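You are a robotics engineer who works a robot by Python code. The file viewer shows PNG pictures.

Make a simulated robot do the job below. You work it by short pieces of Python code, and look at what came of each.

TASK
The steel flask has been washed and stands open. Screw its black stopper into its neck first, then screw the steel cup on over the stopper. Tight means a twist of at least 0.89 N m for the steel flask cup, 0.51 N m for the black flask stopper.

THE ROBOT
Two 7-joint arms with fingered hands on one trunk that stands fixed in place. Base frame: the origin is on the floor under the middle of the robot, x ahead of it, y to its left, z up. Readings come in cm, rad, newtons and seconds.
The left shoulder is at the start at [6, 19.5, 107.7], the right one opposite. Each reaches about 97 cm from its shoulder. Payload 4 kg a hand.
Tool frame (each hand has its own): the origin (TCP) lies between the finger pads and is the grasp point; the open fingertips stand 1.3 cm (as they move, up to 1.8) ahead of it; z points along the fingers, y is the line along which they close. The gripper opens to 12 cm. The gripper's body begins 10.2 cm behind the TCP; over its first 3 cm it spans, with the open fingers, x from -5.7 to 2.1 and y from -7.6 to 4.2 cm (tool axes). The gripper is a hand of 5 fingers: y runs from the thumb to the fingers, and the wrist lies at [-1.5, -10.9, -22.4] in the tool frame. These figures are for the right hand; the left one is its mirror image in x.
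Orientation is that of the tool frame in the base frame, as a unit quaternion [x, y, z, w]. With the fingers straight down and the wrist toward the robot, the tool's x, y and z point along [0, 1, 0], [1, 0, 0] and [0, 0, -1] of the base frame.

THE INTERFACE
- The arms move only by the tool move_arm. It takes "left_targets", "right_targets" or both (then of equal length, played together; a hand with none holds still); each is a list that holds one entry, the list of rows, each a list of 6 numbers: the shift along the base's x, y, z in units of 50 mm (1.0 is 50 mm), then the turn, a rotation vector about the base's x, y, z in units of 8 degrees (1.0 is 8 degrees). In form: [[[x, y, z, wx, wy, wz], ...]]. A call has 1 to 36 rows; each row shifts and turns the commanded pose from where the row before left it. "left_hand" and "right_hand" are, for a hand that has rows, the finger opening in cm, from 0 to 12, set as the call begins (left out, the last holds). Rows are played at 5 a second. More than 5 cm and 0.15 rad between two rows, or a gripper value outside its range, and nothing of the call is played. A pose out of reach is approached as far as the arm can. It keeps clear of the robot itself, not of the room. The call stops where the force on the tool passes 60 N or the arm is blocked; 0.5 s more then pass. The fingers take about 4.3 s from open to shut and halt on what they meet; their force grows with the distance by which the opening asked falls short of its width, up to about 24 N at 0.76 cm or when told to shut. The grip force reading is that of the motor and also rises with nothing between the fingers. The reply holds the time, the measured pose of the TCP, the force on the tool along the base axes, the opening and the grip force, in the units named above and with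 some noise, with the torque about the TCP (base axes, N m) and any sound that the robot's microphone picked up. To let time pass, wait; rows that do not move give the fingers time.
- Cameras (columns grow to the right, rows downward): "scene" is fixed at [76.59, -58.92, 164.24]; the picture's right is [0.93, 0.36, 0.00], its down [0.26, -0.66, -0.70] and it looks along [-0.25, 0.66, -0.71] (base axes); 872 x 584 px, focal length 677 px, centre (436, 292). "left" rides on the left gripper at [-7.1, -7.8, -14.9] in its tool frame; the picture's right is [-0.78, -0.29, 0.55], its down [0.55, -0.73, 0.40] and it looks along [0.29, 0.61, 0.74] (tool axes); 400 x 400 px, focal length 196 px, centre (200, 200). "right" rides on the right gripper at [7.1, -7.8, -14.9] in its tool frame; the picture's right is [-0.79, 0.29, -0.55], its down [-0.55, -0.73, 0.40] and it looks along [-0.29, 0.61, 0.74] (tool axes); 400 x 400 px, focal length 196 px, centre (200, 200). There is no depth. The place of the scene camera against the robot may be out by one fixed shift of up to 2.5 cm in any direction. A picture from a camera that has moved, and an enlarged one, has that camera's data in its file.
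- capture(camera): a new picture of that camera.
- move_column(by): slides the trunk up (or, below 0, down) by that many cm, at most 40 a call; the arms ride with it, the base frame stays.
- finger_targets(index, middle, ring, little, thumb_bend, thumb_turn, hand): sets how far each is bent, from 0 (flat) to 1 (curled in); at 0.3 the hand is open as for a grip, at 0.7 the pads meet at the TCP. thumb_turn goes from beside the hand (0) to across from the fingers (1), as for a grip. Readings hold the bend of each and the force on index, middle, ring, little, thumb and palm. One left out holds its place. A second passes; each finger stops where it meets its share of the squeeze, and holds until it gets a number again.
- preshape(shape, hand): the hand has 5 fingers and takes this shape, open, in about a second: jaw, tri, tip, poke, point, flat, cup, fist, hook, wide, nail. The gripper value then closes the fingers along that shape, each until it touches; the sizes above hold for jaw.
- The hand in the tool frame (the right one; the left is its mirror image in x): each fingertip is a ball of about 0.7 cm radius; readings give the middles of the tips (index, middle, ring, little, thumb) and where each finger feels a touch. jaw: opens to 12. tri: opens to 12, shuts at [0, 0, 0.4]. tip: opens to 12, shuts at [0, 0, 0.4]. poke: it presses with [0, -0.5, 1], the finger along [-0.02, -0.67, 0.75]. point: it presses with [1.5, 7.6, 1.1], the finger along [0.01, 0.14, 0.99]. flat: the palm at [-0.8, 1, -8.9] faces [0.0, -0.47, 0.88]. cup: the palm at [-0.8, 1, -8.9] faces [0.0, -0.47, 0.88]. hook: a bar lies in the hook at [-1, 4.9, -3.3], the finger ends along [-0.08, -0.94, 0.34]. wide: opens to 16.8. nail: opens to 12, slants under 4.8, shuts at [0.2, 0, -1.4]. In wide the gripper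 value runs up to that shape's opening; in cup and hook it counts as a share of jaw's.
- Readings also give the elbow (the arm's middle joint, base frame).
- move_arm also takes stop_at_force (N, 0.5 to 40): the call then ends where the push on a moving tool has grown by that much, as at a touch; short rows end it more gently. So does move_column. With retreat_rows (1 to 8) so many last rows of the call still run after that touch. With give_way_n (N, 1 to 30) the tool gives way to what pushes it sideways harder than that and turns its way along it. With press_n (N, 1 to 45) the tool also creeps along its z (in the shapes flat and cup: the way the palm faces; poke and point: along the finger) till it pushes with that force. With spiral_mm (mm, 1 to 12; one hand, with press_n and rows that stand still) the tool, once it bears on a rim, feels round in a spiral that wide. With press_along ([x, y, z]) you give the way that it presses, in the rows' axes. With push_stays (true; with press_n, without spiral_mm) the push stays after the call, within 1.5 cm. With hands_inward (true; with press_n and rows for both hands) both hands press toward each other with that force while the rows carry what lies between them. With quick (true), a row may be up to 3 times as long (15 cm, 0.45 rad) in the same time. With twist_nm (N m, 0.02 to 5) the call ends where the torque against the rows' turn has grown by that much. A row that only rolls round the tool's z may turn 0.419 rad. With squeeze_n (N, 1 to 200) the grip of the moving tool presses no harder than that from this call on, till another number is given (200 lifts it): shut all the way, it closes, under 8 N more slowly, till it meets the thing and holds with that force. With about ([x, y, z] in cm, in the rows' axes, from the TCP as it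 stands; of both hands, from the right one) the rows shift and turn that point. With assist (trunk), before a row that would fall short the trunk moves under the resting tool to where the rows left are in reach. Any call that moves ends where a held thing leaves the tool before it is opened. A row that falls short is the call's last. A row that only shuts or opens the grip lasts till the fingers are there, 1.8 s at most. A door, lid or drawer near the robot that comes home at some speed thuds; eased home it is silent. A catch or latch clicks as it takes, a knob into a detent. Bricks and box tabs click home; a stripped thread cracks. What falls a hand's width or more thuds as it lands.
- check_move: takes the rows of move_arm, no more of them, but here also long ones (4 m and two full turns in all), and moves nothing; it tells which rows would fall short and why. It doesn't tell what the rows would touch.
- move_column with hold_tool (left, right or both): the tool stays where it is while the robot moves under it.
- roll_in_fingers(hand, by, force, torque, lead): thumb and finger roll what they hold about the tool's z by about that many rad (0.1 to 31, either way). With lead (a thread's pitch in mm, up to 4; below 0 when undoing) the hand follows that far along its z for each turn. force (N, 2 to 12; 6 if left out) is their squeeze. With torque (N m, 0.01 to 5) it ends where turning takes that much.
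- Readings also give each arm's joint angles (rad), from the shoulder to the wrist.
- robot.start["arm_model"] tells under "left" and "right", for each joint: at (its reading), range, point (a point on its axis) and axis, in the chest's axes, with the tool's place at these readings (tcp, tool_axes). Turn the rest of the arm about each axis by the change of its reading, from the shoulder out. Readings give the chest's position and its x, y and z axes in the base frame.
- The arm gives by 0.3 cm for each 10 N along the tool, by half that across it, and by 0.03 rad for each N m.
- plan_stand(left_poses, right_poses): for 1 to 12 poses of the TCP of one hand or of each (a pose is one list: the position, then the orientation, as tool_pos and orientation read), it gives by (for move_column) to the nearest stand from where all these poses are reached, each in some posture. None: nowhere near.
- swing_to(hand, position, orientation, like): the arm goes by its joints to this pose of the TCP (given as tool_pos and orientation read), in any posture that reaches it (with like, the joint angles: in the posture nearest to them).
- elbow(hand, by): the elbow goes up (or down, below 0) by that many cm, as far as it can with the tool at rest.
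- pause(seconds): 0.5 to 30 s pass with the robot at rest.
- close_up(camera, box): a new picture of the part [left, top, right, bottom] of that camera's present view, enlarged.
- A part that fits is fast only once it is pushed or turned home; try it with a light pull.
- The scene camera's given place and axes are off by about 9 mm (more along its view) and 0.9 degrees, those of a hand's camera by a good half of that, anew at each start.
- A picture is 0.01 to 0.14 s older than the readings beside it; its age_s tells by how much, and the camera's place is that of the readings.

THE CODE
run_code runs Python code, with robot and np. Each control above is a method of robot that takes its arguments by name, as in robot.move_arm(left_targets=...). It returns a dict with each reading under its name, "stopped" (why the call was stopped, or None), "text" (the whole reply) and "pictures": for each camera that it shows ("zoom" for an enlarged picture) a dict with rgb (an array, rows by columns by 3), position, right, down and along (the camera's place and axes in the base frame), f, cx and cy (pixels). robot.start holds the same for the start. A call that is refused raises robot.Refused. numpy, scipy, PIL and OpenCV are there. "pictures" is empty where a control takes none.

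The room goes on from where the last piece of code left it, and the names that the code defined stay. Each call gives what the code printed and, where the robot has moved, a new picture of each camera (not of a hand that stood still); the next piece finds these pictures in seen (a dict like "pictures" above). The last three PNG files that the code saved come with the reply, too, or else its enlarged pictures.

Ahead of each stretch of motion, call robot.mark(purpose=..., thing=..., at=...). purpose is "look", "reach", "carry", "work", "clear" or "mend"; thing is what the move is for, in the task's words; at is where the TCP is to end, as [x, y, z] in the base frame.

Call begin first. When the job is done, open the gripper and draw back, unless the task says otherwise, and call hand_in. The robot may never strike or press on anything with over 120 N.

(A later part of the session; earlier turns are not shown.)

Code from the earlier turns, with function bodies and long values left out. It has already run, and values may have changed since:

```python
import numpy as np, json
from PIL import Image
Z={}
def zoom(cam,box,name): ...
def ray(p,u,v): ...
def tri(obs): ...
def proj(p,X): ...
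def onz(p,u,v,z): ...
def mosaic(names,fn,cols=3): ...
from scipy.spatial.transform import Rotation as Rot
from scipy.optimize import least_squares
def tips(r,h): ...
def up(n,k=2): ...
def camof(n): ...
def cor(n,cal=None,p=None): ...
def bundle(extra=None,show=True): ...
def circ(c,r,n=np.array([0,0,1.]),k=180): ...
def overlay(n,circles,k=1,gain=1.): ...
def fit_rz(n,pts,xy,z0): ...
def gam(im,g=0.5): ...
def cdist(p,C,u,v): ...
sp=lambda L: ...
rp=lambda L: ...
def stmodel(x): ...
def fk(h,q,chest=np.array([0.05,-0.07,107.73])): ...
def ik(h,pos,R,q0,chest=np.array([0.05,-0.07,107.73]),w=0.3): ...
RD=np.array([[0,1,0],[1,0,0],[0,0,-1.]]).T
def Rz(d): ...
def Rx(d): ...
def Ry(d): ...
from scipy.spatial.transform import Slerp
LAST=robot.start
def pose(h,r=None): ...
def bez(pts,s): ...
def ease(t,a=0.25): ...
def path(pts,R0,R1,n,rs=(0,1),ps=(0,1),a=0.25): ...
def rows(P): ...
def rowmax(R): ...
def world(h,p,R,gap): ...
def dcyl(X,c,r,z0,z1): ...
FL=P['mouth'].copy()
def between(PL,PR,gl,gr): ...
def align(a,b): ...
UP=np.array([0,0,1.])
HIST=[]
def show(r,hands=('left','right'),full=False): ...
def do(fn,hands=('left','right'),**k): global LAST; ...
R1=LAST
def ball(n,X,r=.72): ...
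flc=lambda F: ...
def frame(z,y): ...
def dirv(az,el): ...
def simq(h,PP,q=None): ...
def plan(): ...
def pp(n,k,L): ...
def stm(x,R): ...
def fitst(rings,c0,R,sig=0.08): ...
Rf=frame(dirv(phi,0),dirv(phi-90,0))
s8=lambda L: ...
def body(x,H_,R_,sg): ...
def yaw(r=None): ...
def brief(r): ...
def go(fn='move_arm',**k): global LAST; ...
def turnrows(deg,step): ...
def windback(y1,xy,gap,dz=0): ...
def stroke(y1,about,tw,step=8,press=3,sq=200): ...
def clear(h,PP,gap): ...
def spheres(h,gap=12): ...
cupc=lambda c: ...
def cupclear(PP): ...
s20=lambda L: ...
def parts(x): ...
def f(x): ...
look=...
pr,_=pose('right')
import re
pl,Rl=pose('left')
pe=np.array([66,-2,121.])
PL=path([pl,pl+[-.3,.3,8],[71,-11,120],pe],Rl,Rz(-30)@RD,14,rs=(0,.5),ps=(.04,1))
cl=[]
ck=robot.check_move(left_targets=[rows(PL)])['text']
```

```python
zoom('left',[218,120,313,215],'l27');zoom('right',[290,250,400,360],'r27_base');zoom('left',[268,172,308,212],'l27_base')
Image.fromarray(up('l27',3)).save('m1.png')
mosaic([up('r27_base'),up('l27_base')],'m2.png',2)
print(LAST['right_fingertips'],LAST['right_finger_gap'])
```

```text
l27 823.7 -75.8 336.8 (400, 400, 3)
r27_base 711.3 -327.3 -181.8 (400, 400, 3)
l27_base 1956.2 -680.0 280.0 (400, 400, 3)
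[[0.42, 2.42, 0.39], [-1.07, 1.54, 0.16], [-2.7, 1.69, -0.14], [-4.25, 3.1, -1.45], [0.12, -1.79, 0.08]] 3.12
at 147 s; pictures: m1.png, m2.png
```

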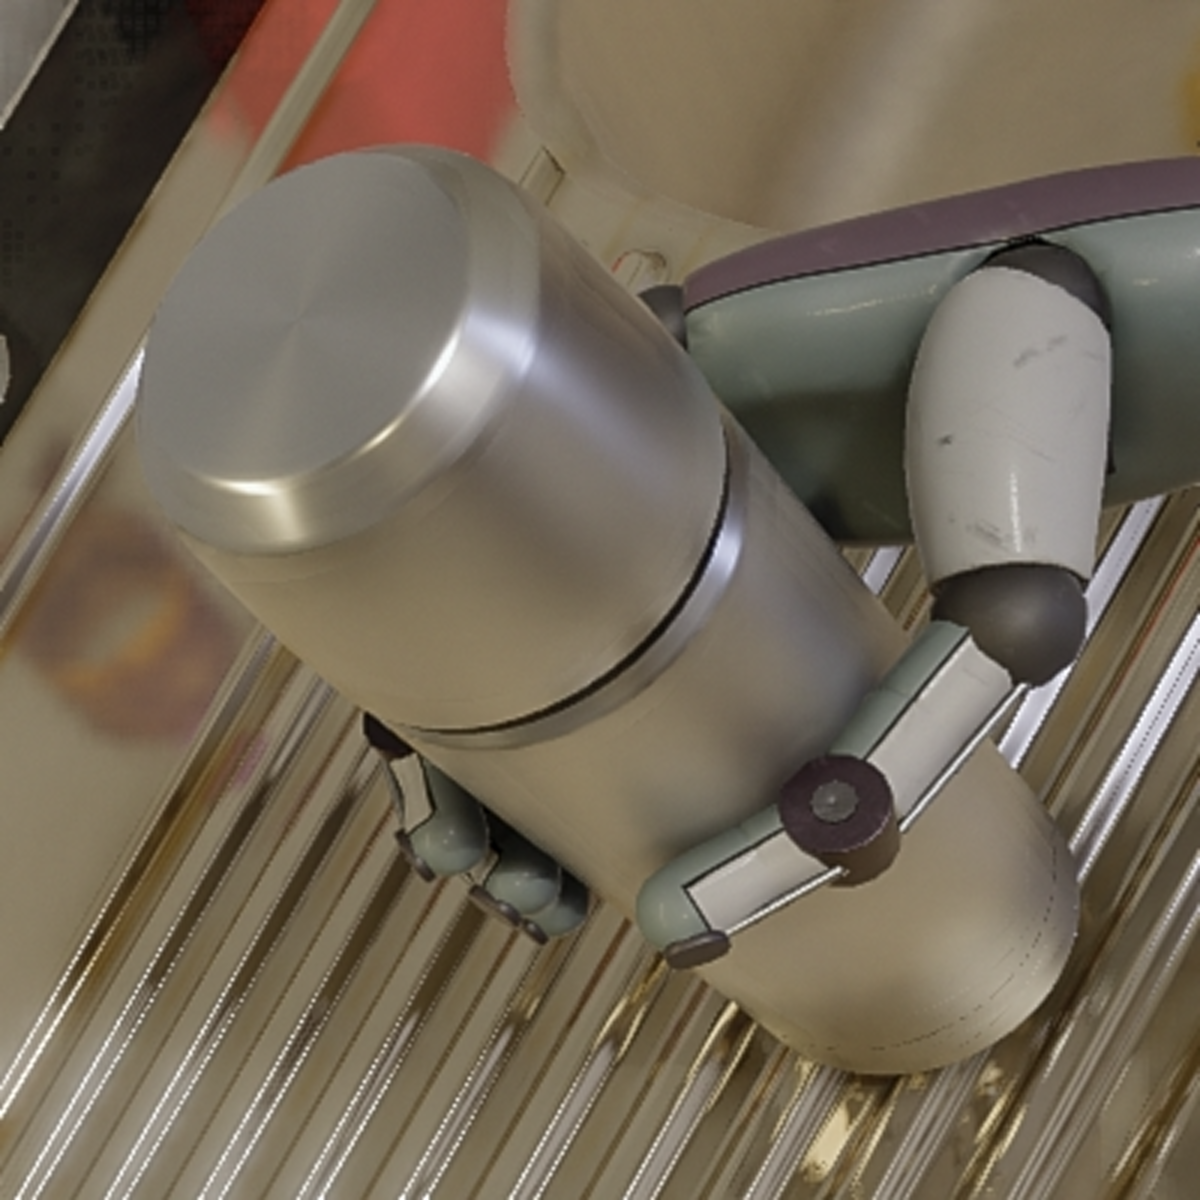

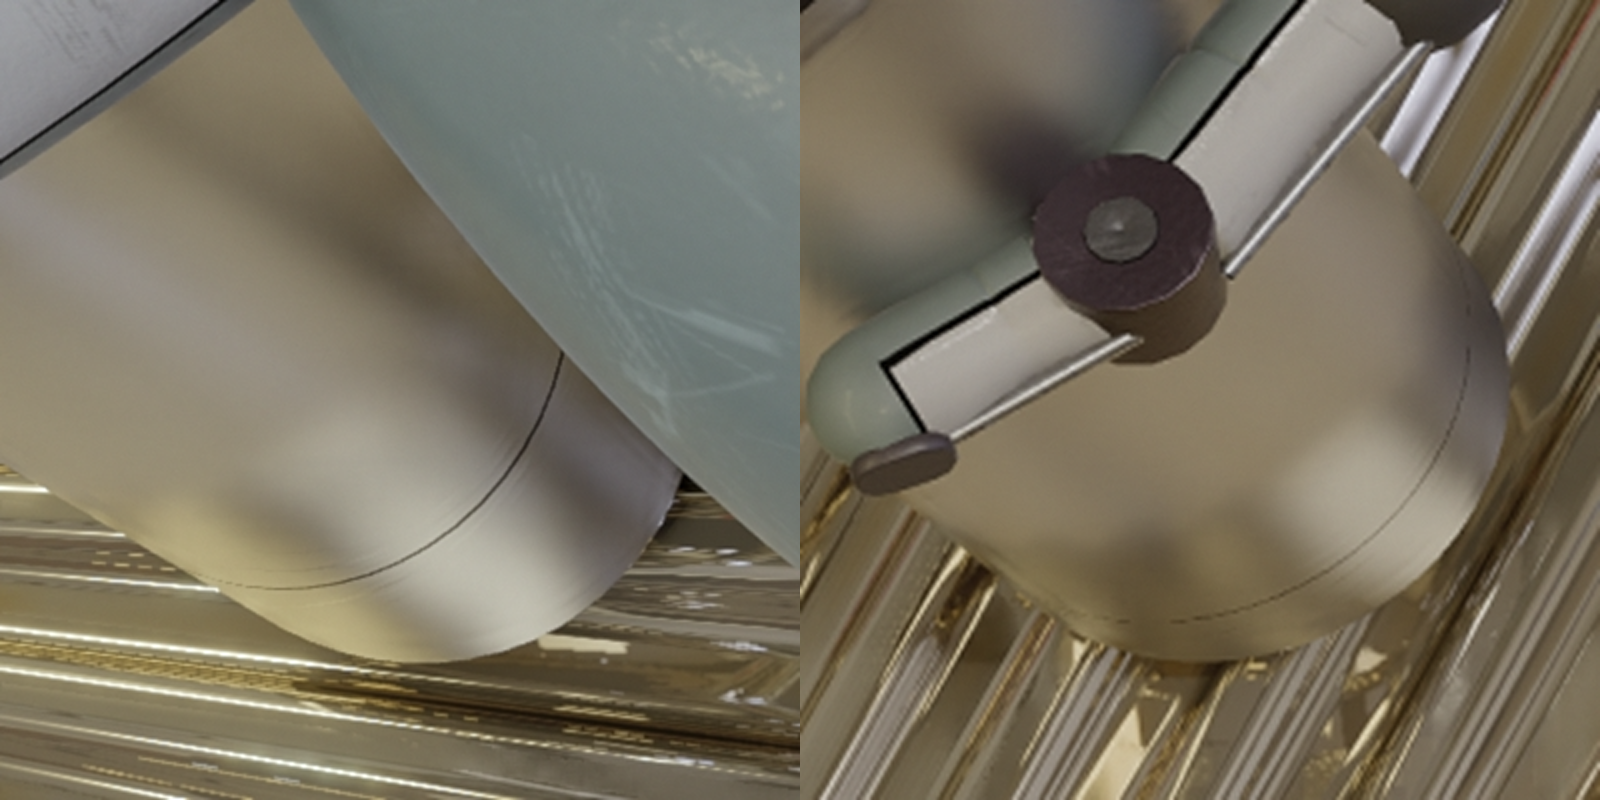

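```python
top=tri([(cor('s27'),436,150),(cor('l27'),298/3,322/3)]);print('top',top)
BP=[pp('r27_base',2,[(565,352),(530,440),(450,530),(350,580),(260,588)])+pp('l27_base',2,[(668,360),(640,470),(560,560),(450,612),(320,620)]),
    pp('r27_base',2,[(680,480),(630,570),(540,640),(430,662),(340,650)])+pp('l27_base',2,[(708,400),(670,510),(580,605),(470,652),(360,660)])]
def f(x):
    n=top[0]-x[:3];n/=np.linalg.norm(n)
    Cs=[circ(x[:3]+n*1.94,3.47,n),circ(x[:3],3.41,n)]
    return [cdist(cor(nm),C,u,v) for C,Rr in zip(Cs,BP) for nm,u,v in Rr]
s=least_squares(f,[74.6,-18.3,85.6]);b=s.x;n=top[0]-b
print('base',b,np.round(s.fun,2),'axis',n/np.linalg.norm(n),'tilt',np.degrees(np.arccos(n[2]/np.linalg.norm(n))),'shift',b[:2]-FL[:2],'len',np.linalg.norm(n))
```

```text
top (array([ 75.81, -16.94, 110.81]), [array([0.02, 0.01, 0.01]), array([-0.02, -0.01, -0.01])])
base [ 74.496 -20.357  85.591] [ 0.02  0.   -0.03 -0.02 -0.01 -0.06  0.07  0.08  0.02 -0.05 -0.02  0.01
  0.04  0.02  0.04 -0.03 -0.06 -0.04 -0.04  0.02] axis [0.052 0.134 0.99 ] tilt 8.258508545774575 shift [ 0.278 -5.542] len 25.482803130173764
at 147 s; pictures: none, as the robot has not moved
```

```python
SEAM=pp('l27',3,[(400,724),(480,727),(570,693),(660,620),(715,525),(724,450)])+pp('s27',1,[(304,270),(330,305),(375,333),(420,341),(465,329)])
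def mdl(x):
    n=np.array([x[3],x[4],1]);n/=np.linalg.norm(n)
    return [circ(x[:3]+n*1.94,3.47,n),circ(x[:3],3.41,n),circ(x[:3]+n*(x[5]-6.08),3.47,n)],x[:3]+n*x[5],n
def f(x):
    Cs,T,n=mdl(x);off={'s':x[6:9],'l':x[9:12],'r':x[12:15]};ex=[]
    for nm,u,v in (('s27',436,150),('l27',298/3,322/3)):
        p=cor(nm);ex+=list((proj(p,T+off[nm[0]])-[u,v])*((T-p['position'])@p['along'])/p['f']/.03)
    return np.r_[[cdist(cor(nm),C+off[nm[0]],u,v)/.03 for C,Rr in zip(Cs,BP+[SEAM]) for nm,u,v in Rr],ex,(x[5]-24.95)/.1,x[6:]/.15]
s=least_squares(f,np.r_[b,.05,.13,24.95,np.zeros(9)]);XF=s.x;Cs,T,nF=mdl(XF)
print(XF,nF,np.degrees(np.arccos(nF[2])),np.sqrt((s.fun**2).mean()))
pr,Rr=pose('right');Q=align(nF,UP)
b0=XF[:3];b1=np.array([74.3,-15.0,85.6+0.7])
sl=Slerp([0,1],Rot.from_matrix([np.eye(3),Q]));PR=[]
for i in range(11):
    e=ease(i/10);Qi=sl(min(1,e)).as_matrix();bi=bez([b0,b0+[0,.5,1.2],b1+[0,0,.4],b1],e)
    PR.append((bi+Qi@(pr-b0),Qi@Rr))
    print(np.round(PR[-1][0],1),'low',round(float(circ(bi,3.41,Qi@nF)[:,2].min()),2),end='; ')
print('\n',clear('right',PR,5)['top'],robot.check_move(right_targets=[rows(PR)])['text'].split('\n')[0])
o=simq('right',PR);print(np.round(o[-1][0],2),np.round(o[-1][2][[3,5]],1).tolist())
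mosaic([overlay('l27',Cs,2),overlay('r27',Cs,2),overlay('r27_base',Cs,2),overlay('s27',Cs)],'m1.png',2)
```

```text
[ 74.386 -20.334  85.852   0.061   0.13   25.144  -0.089   0.046   0.188
   0.053   0.037  -0.108   0.036  -0.083  -0.08 ] [0.06  0.128 0.99 ] 8.151870431787174 1.1167514142245916
[ 74.6 -15.2  98.2] low 85.37; [ 74.6 -15.2  98.3] low 85.47; [ 74.5 -15.1  98.6] low 85.75; [ 74.4 -14.6  98.9] low 86.09; [ 74.3 -13.9  99.2] low 86.31; [ 74.2 -13.2  99.3] low 86.43; [ 74.1 -12.4  99.4] low 86.47; [ 73.9 -11.8  99.3] low 86.44; [ 73.8 -11.5  99.3] low 86.37; [ 73.8 -11.5  99.2] low 86.32; [ 73.7 -11.5  99.2] low 86.3; 
 [5.1, 5.1, 5.1, 5.1, 4.8, 4.5, 4.1, 3.6, 3.1, 2.7, 2.6] every row is in reach
[ 0.77  1.4   0.9   1.07  0.78  0.84 -0.7 ] [[33.5, -41.7, 112.4], [63.0, -33.4, 94.1]]
at 147 s; pictures: scene, m1.png
```

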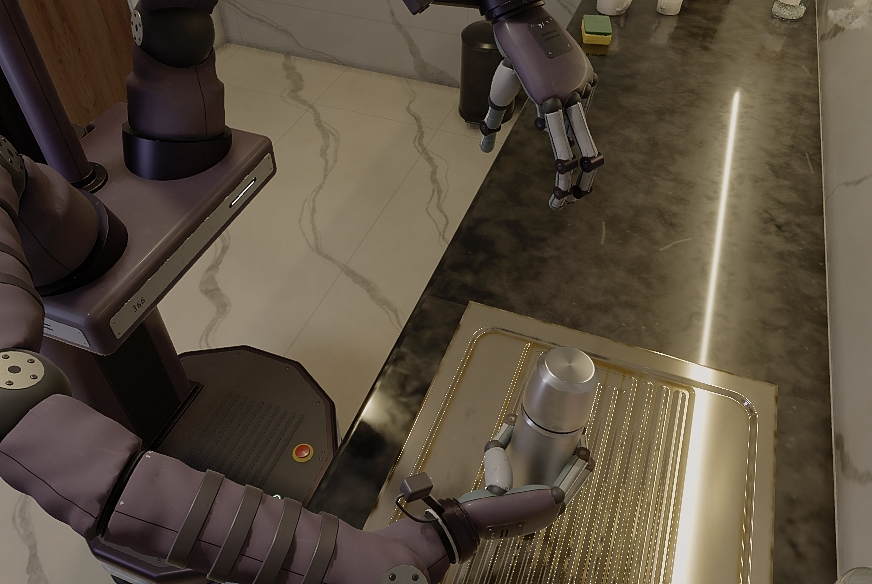

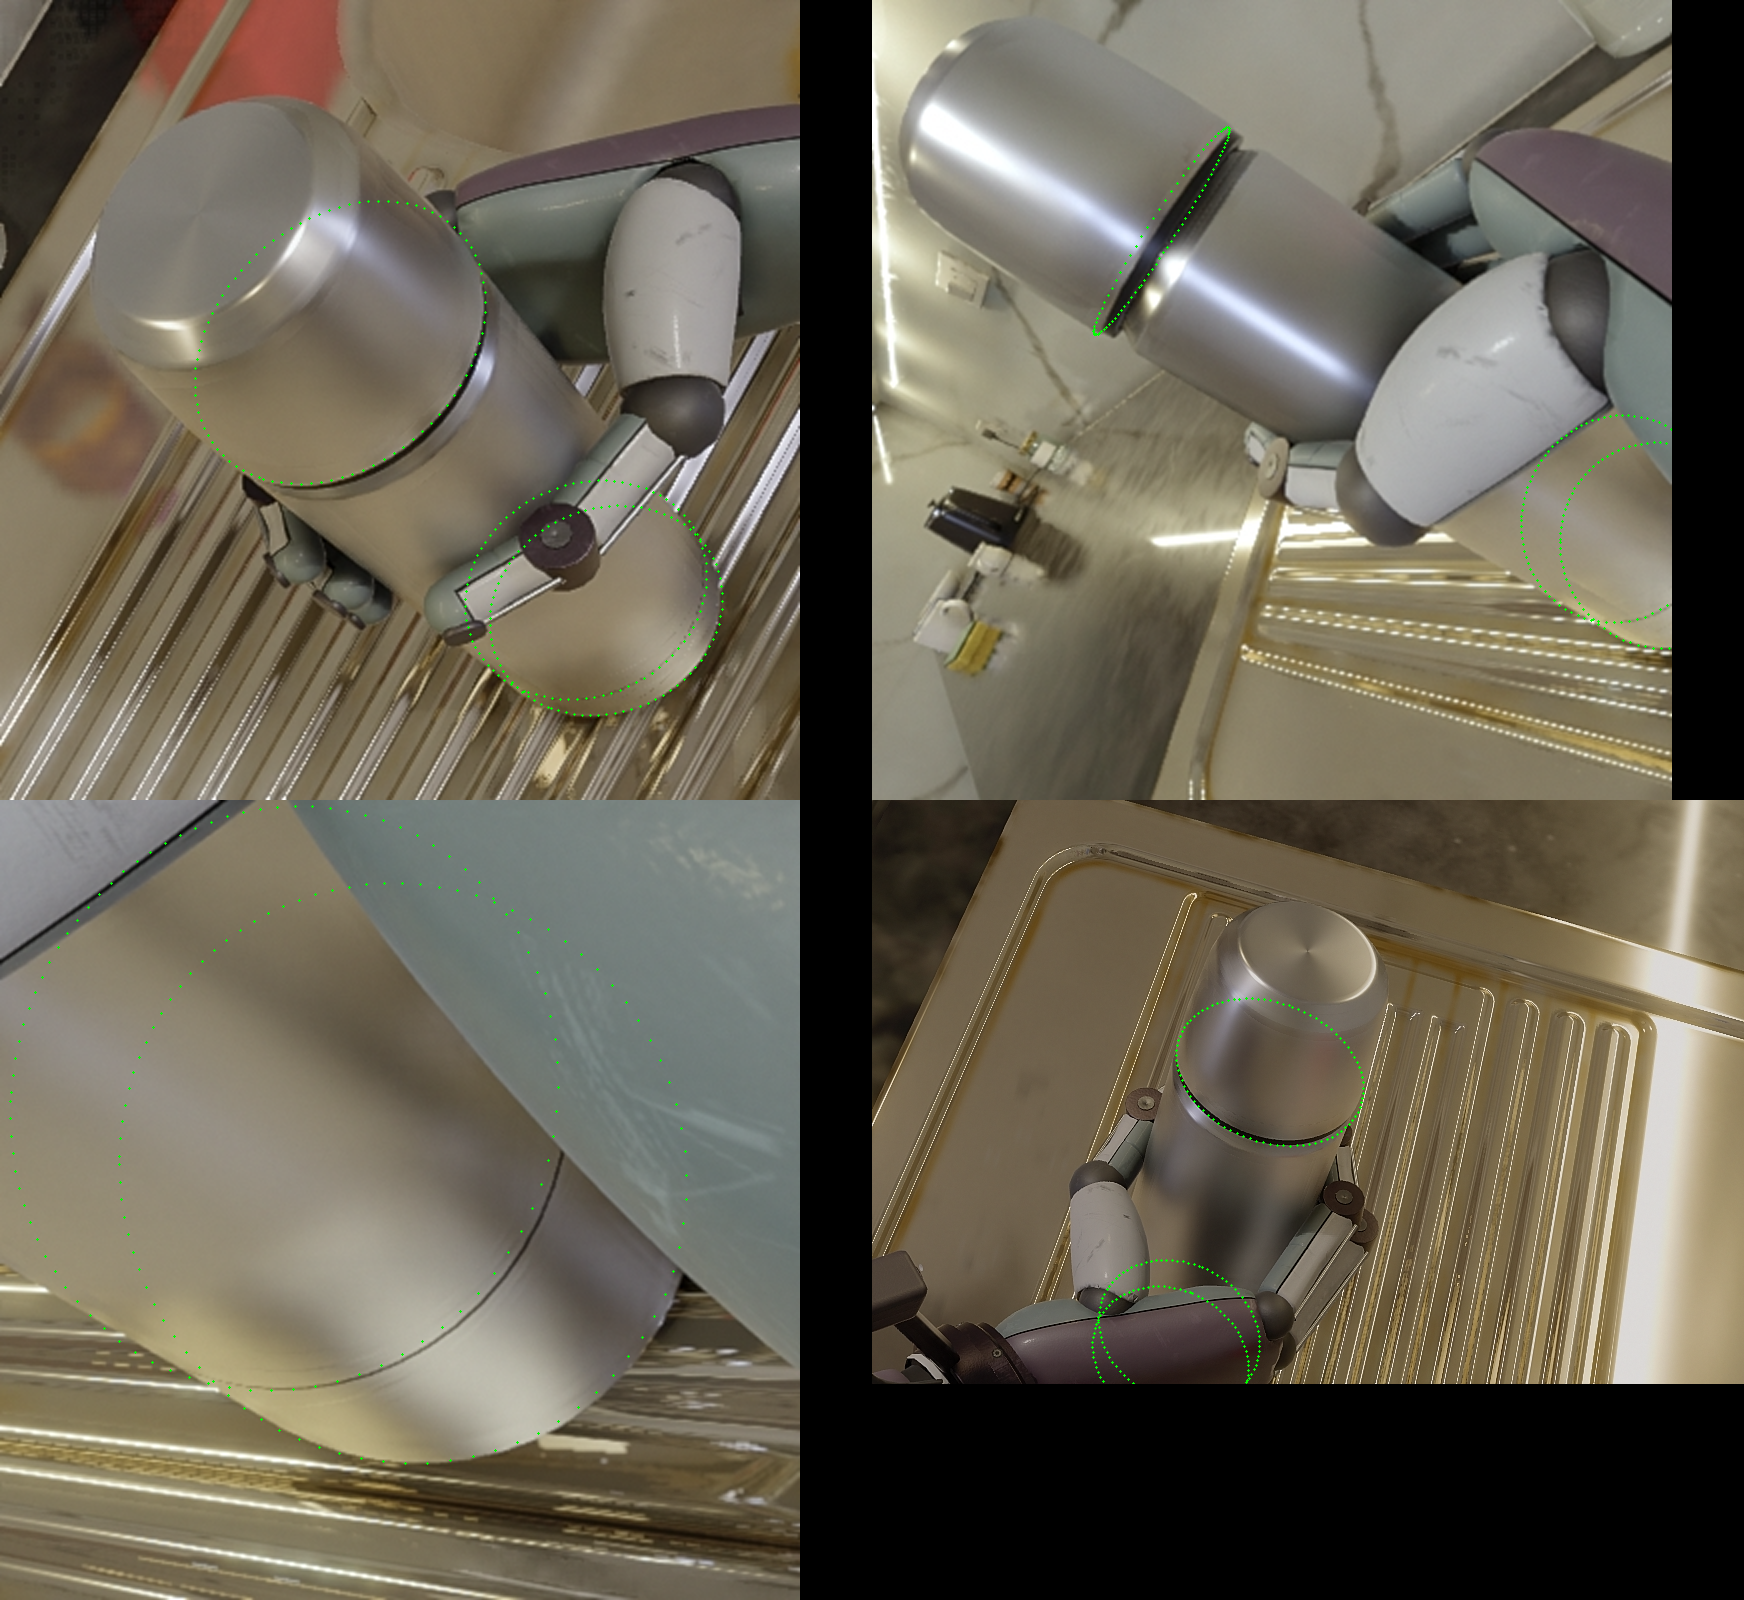

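```python
_,_,pts,axs=fk('right',np.array(R1['right_joint angles']),np.array(R1['chest position']))
S=cor('s4')
ds=np.linspace(-10,10,201);er=[np.linalg.norm(proj(S,pts[5]+axs[5]*d)-[470,498]) for d in ds];d6=ds[int(np.argmin(er))];print('cap at',d6,min(er))
for rad in(4,4.5,5):
    q_=proj(S,circ(pts[5]+axs[5]*(d6+.8),rad,axs[5]));print(rad,q_.min(0),q_.max(0))
P3=PR+[(PR[-1][0]-[0,0,.9],PR[-1][1])];o=simq('right',P3)
for k in(0,-2,-1):
    _,_,pts,axs=fk('right',o[k][0],np.array(LAST['chest position']))
    print(pts[5],axs[5],'lowest',circ(pts[5]+axs[5]*d6,4.5,axs[5])[:,2].min())
zoom('left',[280,10,400,170],'l27w')
```

```text
cap at -3.5999999999999996 3.9765562168891315
4 [417.189 467.857] [521.469 503.668]
4.5 [410.809 465.43 ] [528.2   505.751]
5 [404.432 462.975] [534.972 507.818]
[ 63.644 -37.513  96.623] [ 0.438 -0.335  0.834] lowest 91.13900384040961
[ 62.996 -33.378  94.111] [ 0.466 -0.488  0.738] lowest 88.41737529604843
[ 62.996 -33.378  93.211] [ 0.469 -0.49   0.735] lowest 87.51403921496168
l27w 489.1 -100.0 475.0 (400, 400, 3)
at 147 s; pictures: 208_zoom.png
```

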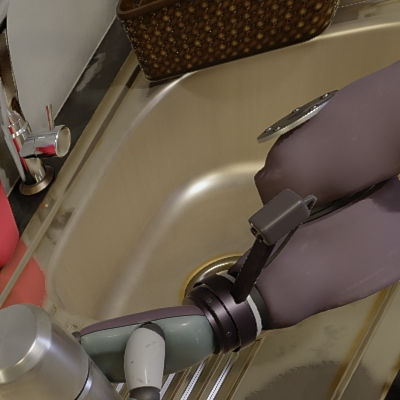

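```python
robot.mark(purpose='mend',thing='steel flask',at=[float(v) for v in PR[-1][0]-[0,0,.8]])
r=go(right_targets=[rows(PR)]);print(LAST['right_touch'])
pr2,Rr2=pose('right');D=Rr2@Rr.T
C2=[pr2+(C-pr)@D.T for C in Cs];print('base',pr2+D@(b0-pr),'axis',D@nF)
zoom('right',[40,90,350,400],'r28');zoom('right',[290,250,400,360],'r28_base');zoom('left',[195,125,310,240],'l28')
mosaic([overlay('r28',C2,2),overlay('r28_base',C2,2),overlay('l28',C2,2)],'m1.png',2)
```

```text
t 149.0 | stop: None
  L [65.78, -1.53, 120.76] yaw -31.3 z-axis [-0.014  0.008 -1.   ] F [-0.4, -0.3, -0.4] T [0.0, 0.01, 0.0] gap 10.06 ff [0.0, 0.0, 0.0, 0.1, 0.0, 0.0] j4 1.449
    touch None
  R [73.76, -11.43, 99.12] [0.456, 0.482, 0.544, -0.514] F [0.1, -0.3, -3.3] T [0.11, 0.02, 0.02] ff [14.5, 0.9, 0.8, 6.6, 22.7, 0.0] chest [0.35, -0.09, 116.52]
  > right joints allow a turn about the tool's z of: [1.745, -0.873]
[[0.93, 3.62, -2.13], [-0.96, 1.41, -0.47], [-2.71, 2.03, -1.08], [-4.22, 3.13, -2.37], [-0.13, -2.78, -2.54]]
base [ 74.241 -15.077  86.271] axis [0.006 0.011 1.   ]
r28 252.4 206.5 141.9 (400, 400, 3)
r28_base 711.3 -327.3 -181.8 (400, 400, 3)
l28 680.4 17.4 260.9 (400, 400, 3)
at 149 s; pictures: scene, right, m1.png
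```

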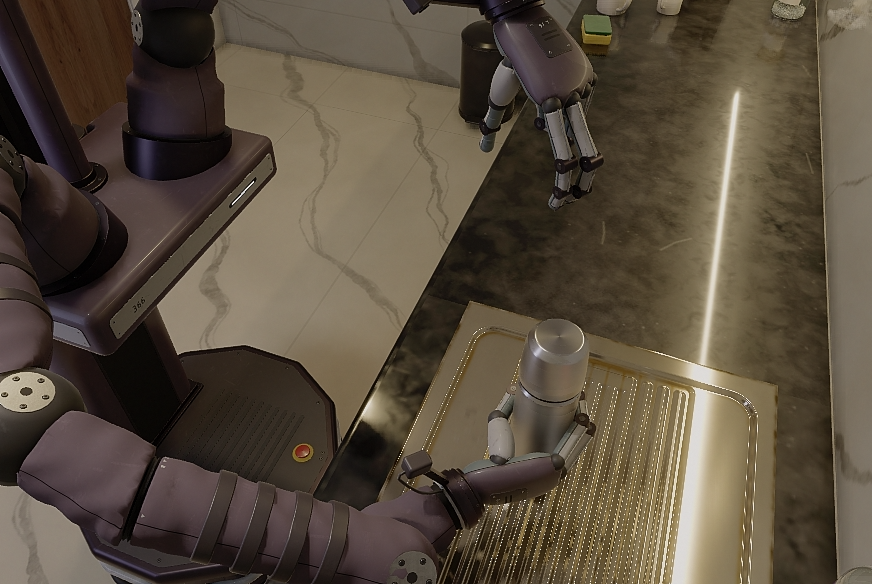

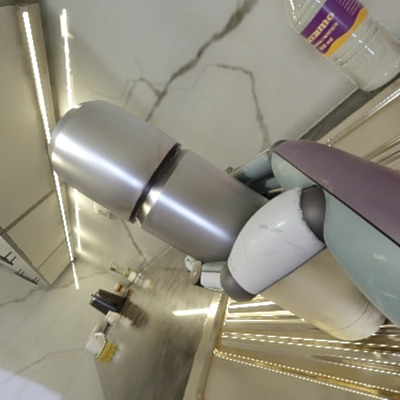

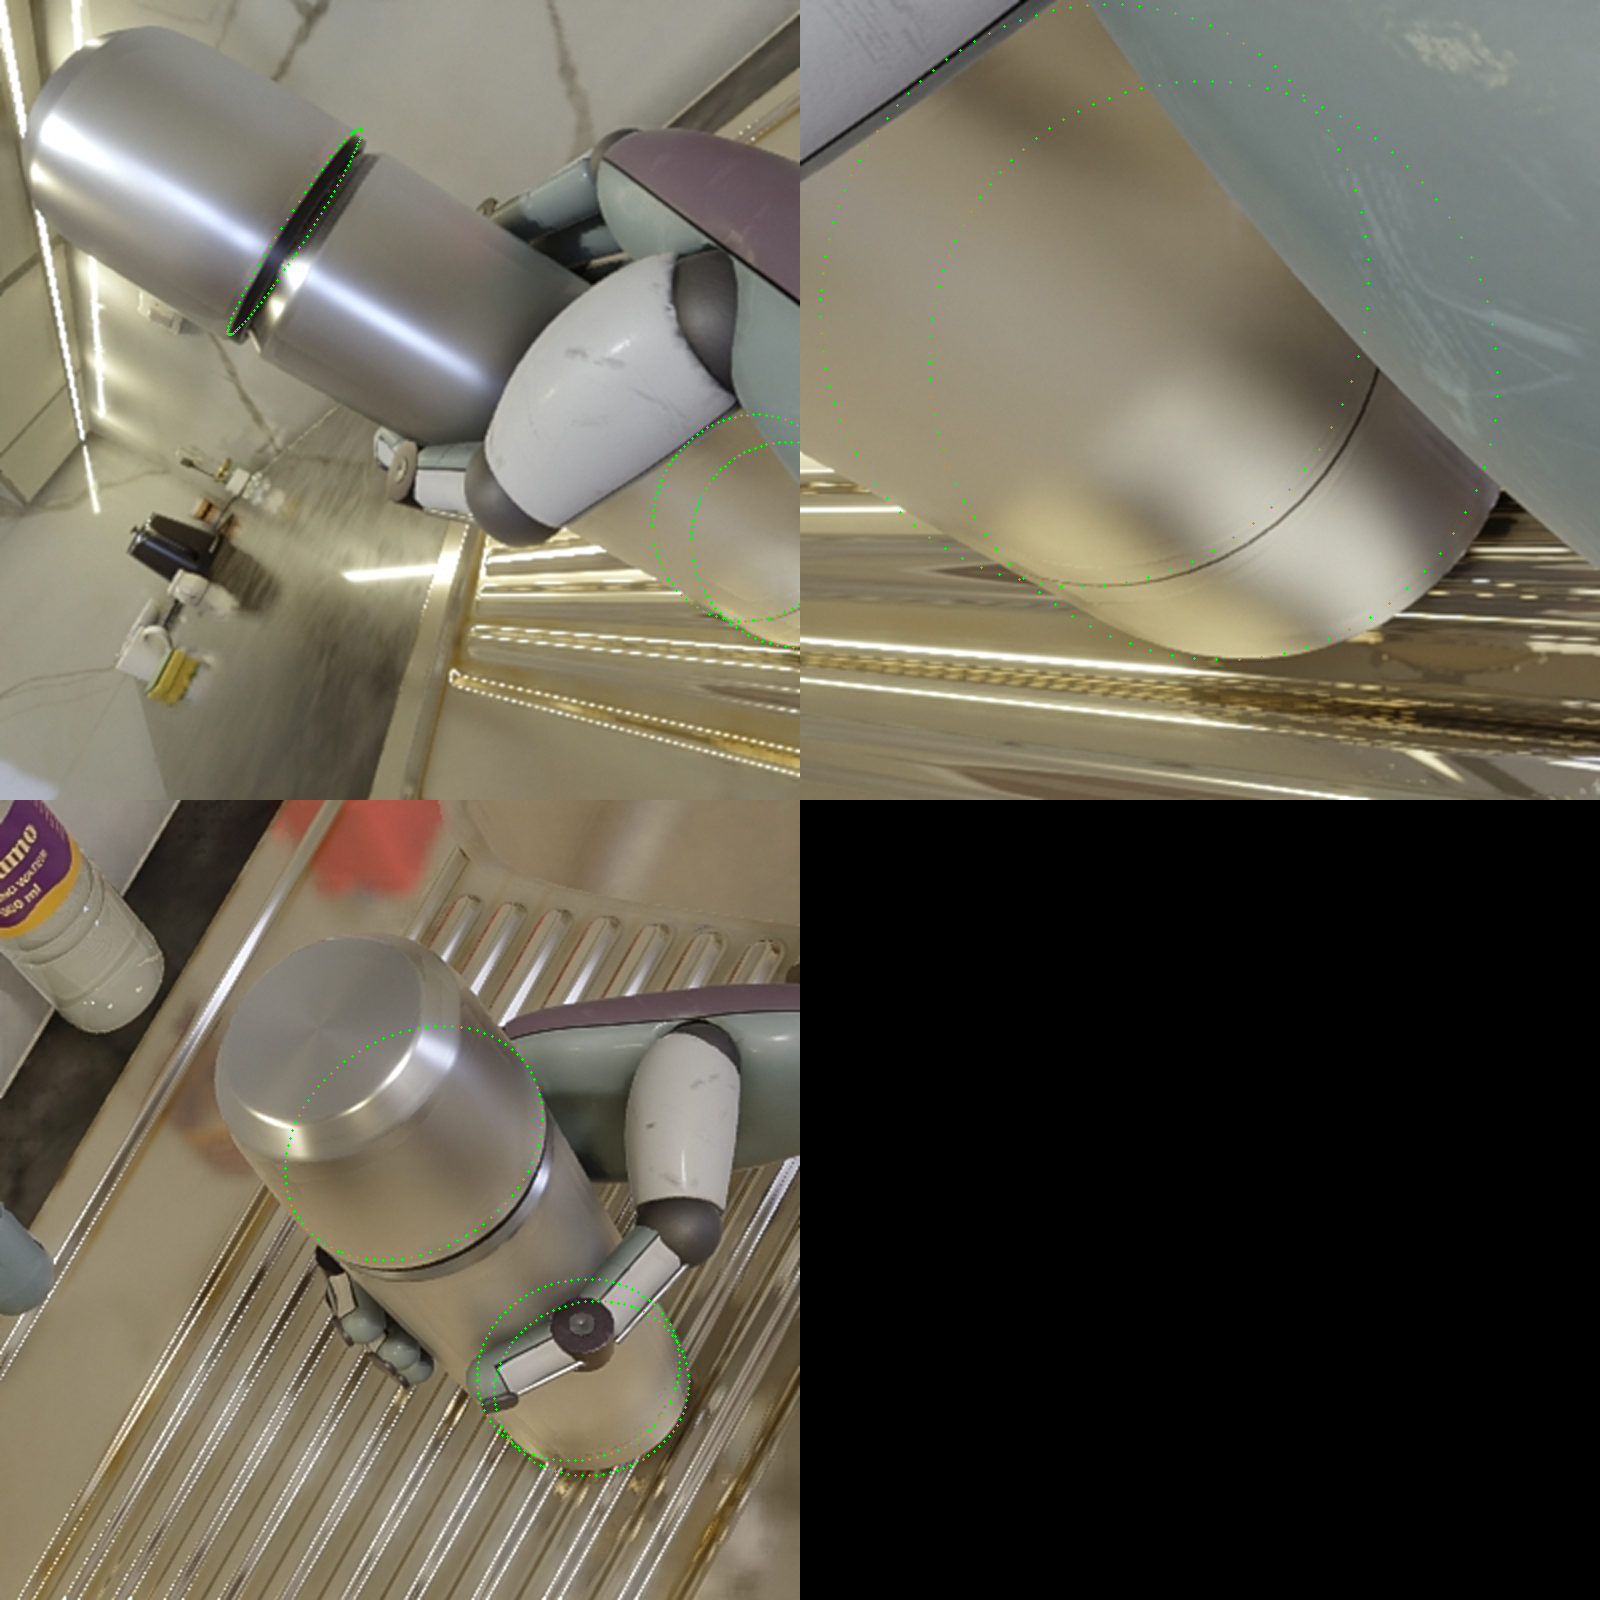

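```python
r=go(right_targets=[[[0,0,-0.15/5,0.1/8,0,0]]*8],about=[0.5,-3.6,-12.8],stop_at_force=3)
if r['stopped'] is not None and pose('right')[0][2]<98.8:
    pr,Rr=pose('right')
    robot.mark(purpose='clear',thing='steel flask',at=[float(v) for v in pr])
    r=go(right_targets=[[[0]*6]*4],right_hand=12)
    print(LAST['right_fingertips'],LAST['right_finger_gap'])
    zoom('left',[195,125,310,240],'l29');zoom('scene',[440,310,700,520],'s29')
    mosaic([overlay('l29',flc(FL)[4:],2),overlay('s29',flc(FL)[4:])],'m1.png',2)
```

```text
t 151.2 | stop: stopped in row 8 (right hand): the force on the tool changed by as much as was asked; the commanded pose now lies on the row's line, as far along as the tool got
  L [65.78, -1.52, 120.74] yaw -31.3 z-axis [-0.014  0.008 -1.   ] F [-0.5, -0.1, -0.1] T [-0.02, -0.01, 0.04] gap 10.06 ff [0.1, 0.0, 0.0, 0.1, 0.1, 0.0] j4 1.447
    touch None
  R [73.56, -11.51, 98.32] [0.451, 0.478, 0.547, -0.518] F [0.4, 0.3, -1.1] T [0.09, -0.04, 0.02] ff [14.8, 0.8, 0.9, 6.1, 22.6, 0.0] chest [0.33, -0.08, 116.52]
  > right joints allow a turn about the tool's z of: [1.745, -0.873]
t 153.5 | stop: None
  L [65.77, -1.52, 120.76] yaw -31.3 z-axis [-0.014  0.008 -1.   ] F [-0.7, 0.6, -0.5] T [-0.02, 0.0, -0.04] gap 10.06 ff [0.1, 0.0, 0.0, 0.0, 0.0, 0.1] j4 1.447
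    touch None
  R [73.72, -11.58, 98.3] [0.451, 0.478, 0.548, -0.518] F [0.5, -0.4, 0.7] T [-0.02, 0.02, 0.02] ff [0.0, 0.0, 0.0, 0.0, 0.0, 0.0] chest [0.32, -0.08, 116.52]
  > right joints allow a turn about the tool's z of: [1.745, -0.873]
[[0.55, 6.57, 0.49], [-1.11, 6.71, 0.52], [-2.69, 6.84, 0.01], [-4.33, 6.78, -1.66], [-0.02, -6.74, 0.17]] 11.19
l29 680.4 17.4 260.9 (400, 400, 3)
s29 1882.5 63.4 -50.1 (584, 872, 3)
at 155 s; pictures: scene, right, m1.png
```

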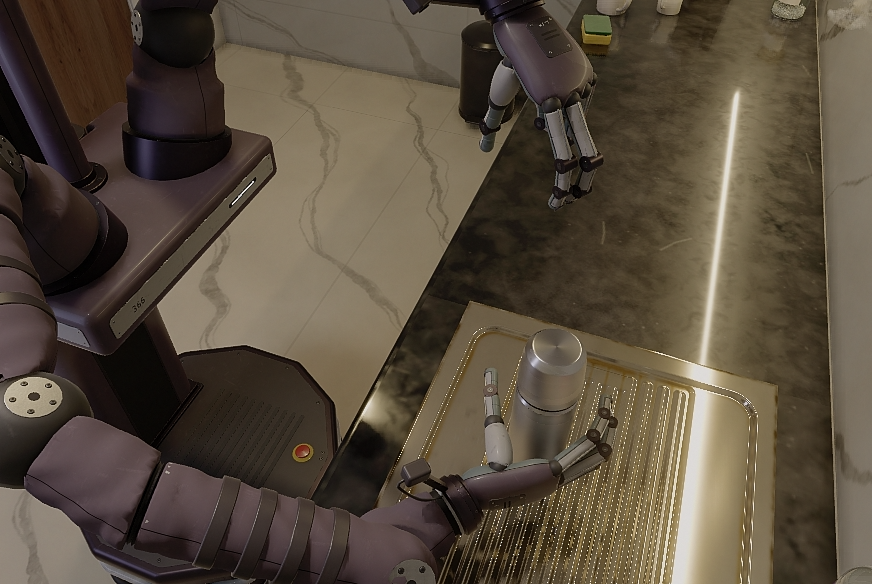

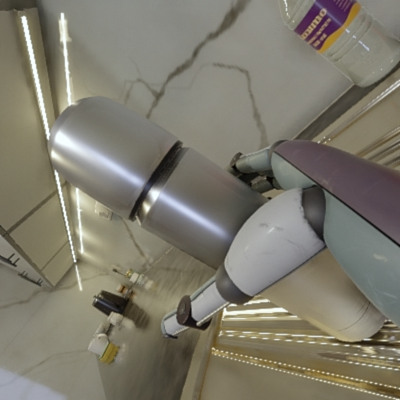

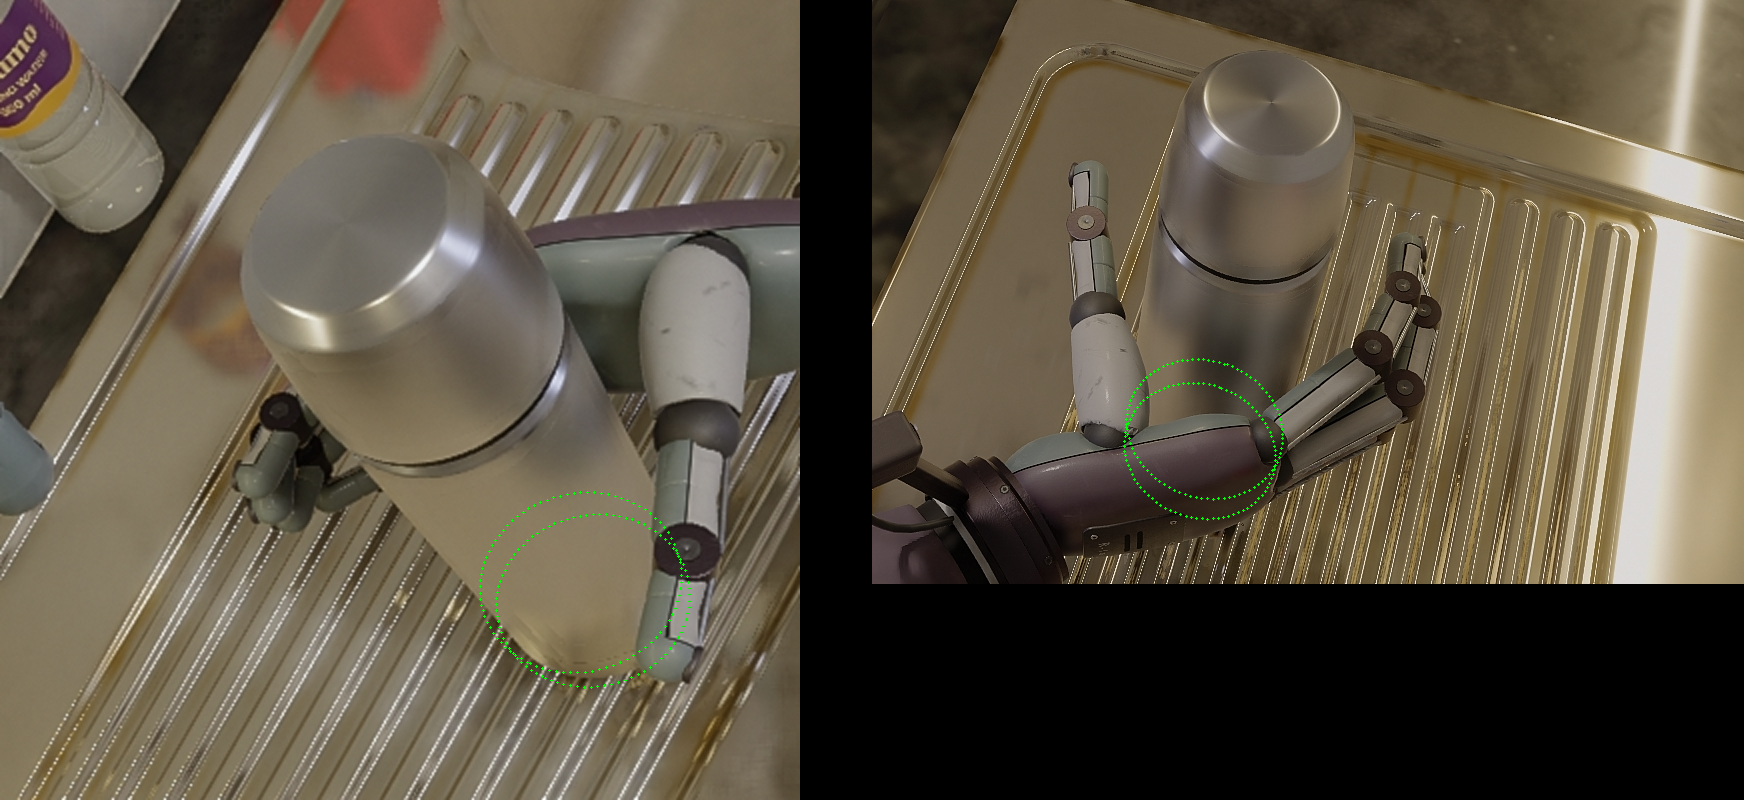

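```python
pr,Rr=pose('right');pe=np.array([69,-32,108.])
PR=path([pr,pr+[0.6,-16,3],pe],Rr,Rf,12,rs=(.3,1))
cl=[]
for p,R in PR:
    X,rr_=world('right',p,R,12);cl.append(round(float((dcyl(X,np.array([74.25,-15.2]),3.47,85,110.6)-rr_).min()),1))
ck=robot.check_move(right_targets=[rows(PR)])['text'];print(ck.split('\n')[0],cl,clear('right',PR,12)['top'],rowmax(rows(PR)))
if 'every row is in reach' in ck and min(cl[1:])>=cl[0]-.05:
    robot.mark(purpose='clear',thing='steel flask',at=[float(v) for v in pe])
    r=go(right_targets=[rows(PR)])
    zoom('left',[195,125,310,240],'l30');zoom('scene',[440,310,700,520],'s30');zoom('left',[258,190,304,236],'l30b')
    mosaic([overlay('l30',flc(FL)[4:],2),overlay('s30',flc(FL)[4:]),up('l30b'),up('r0')],'m1.png',2)
    print('sounds:',[(h['t'],l) for h in HIST for l in h['text'].split('\n') if re.search('sound|crack|click|thud|heard|micro',l)])
```

```text
every row is in reach [0.6, 1.0, 1.8, 2.0, 2.2, 3.2, 4.8, 6.6, 8.4, 10.1, 11.4, 12.1, 12.3] [1.6, 1.7, 2.0, 2.5, 3.2, 4.2, 5.6, 7.3, 9.2, 11.3, 13.2, 14.6, 15.0] (np.float64(2.67), np.float64(0.027))
t 160.3 | stop: None
  L [65.77, -1.54, 120.76] yaw -31.3 z-axis [-0.014  0.008 -1.   ] F [0.4, -0.3, 0.0] T [0.03, 0.03, -0.01] gap 10.06 ff [0.1, 0.0, 0.0, 0.1, 0.1, 0.1] j4 1.447
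    touch None
  R [69.01, -31.92, 108.04] [0.521, 0.478, 0.522, -0.477] F [0.2, 0.1, 0.3] T [-0.01, -0.02, 0.0] ff [0.0, 0.1, 0.0, 0.0, 0.0, 0.0] chest [0.21, -0.1, 116.45]
  > right joints allow a turn about the tool's z of: [1.745, -1.222]
l30 680.4 17.4 260.9 (400, 400, 3)
s30 1882.5 63.4 -50.1 (584, 872, 3)
l30b 1701.1 -504.3 87.0 (400, 400, 3)
sounds: []
at 162 s; pictures: scene, right, m1.png
```

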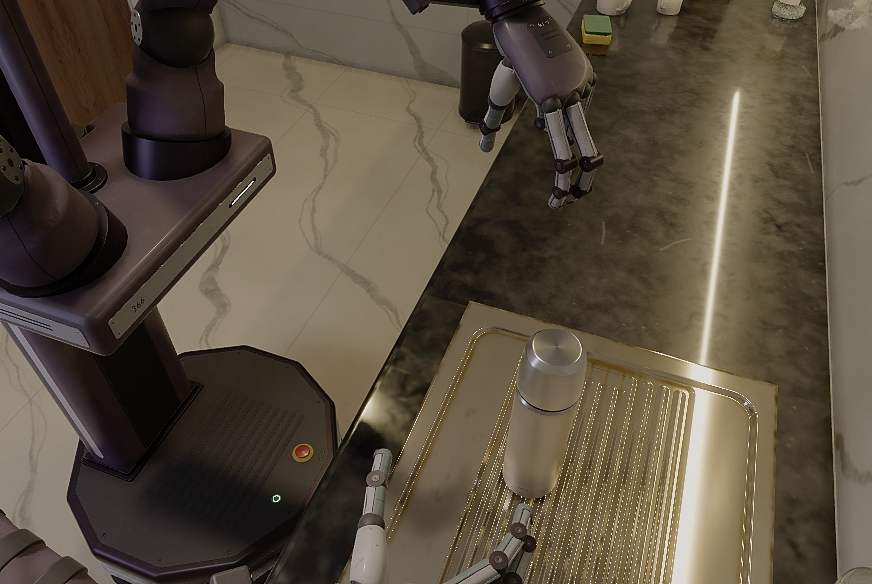

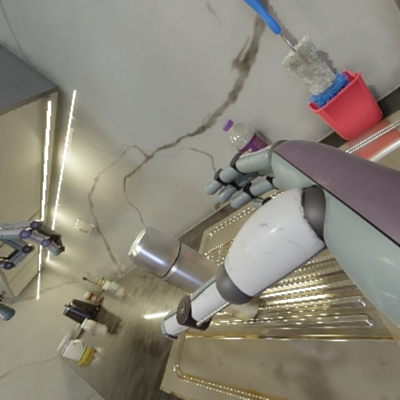

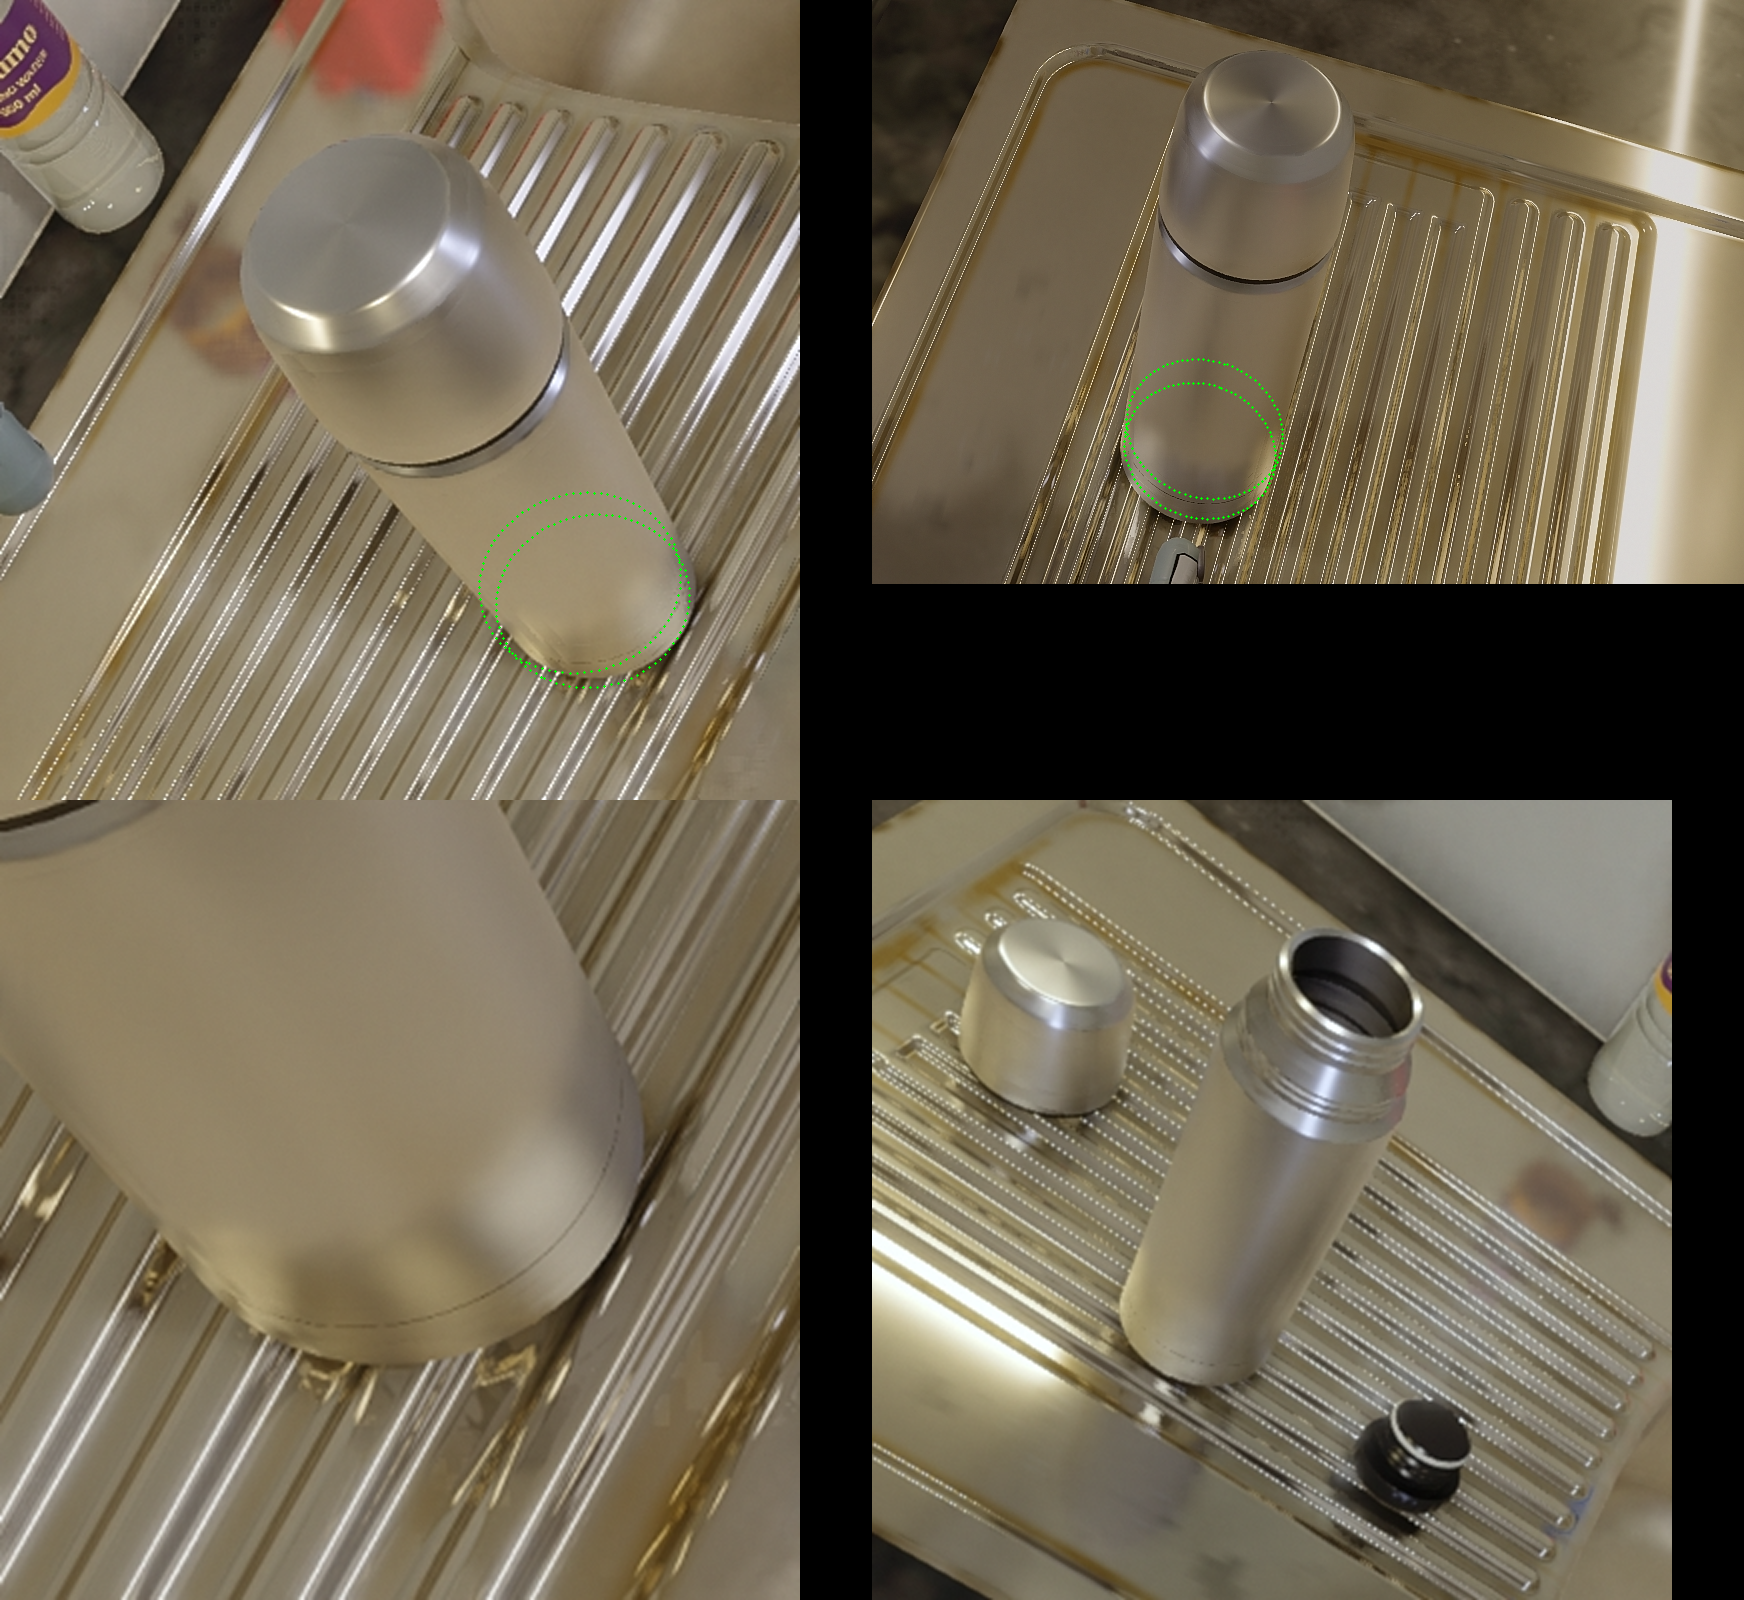

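Request:
hand_in()

```text
Handed in.
```

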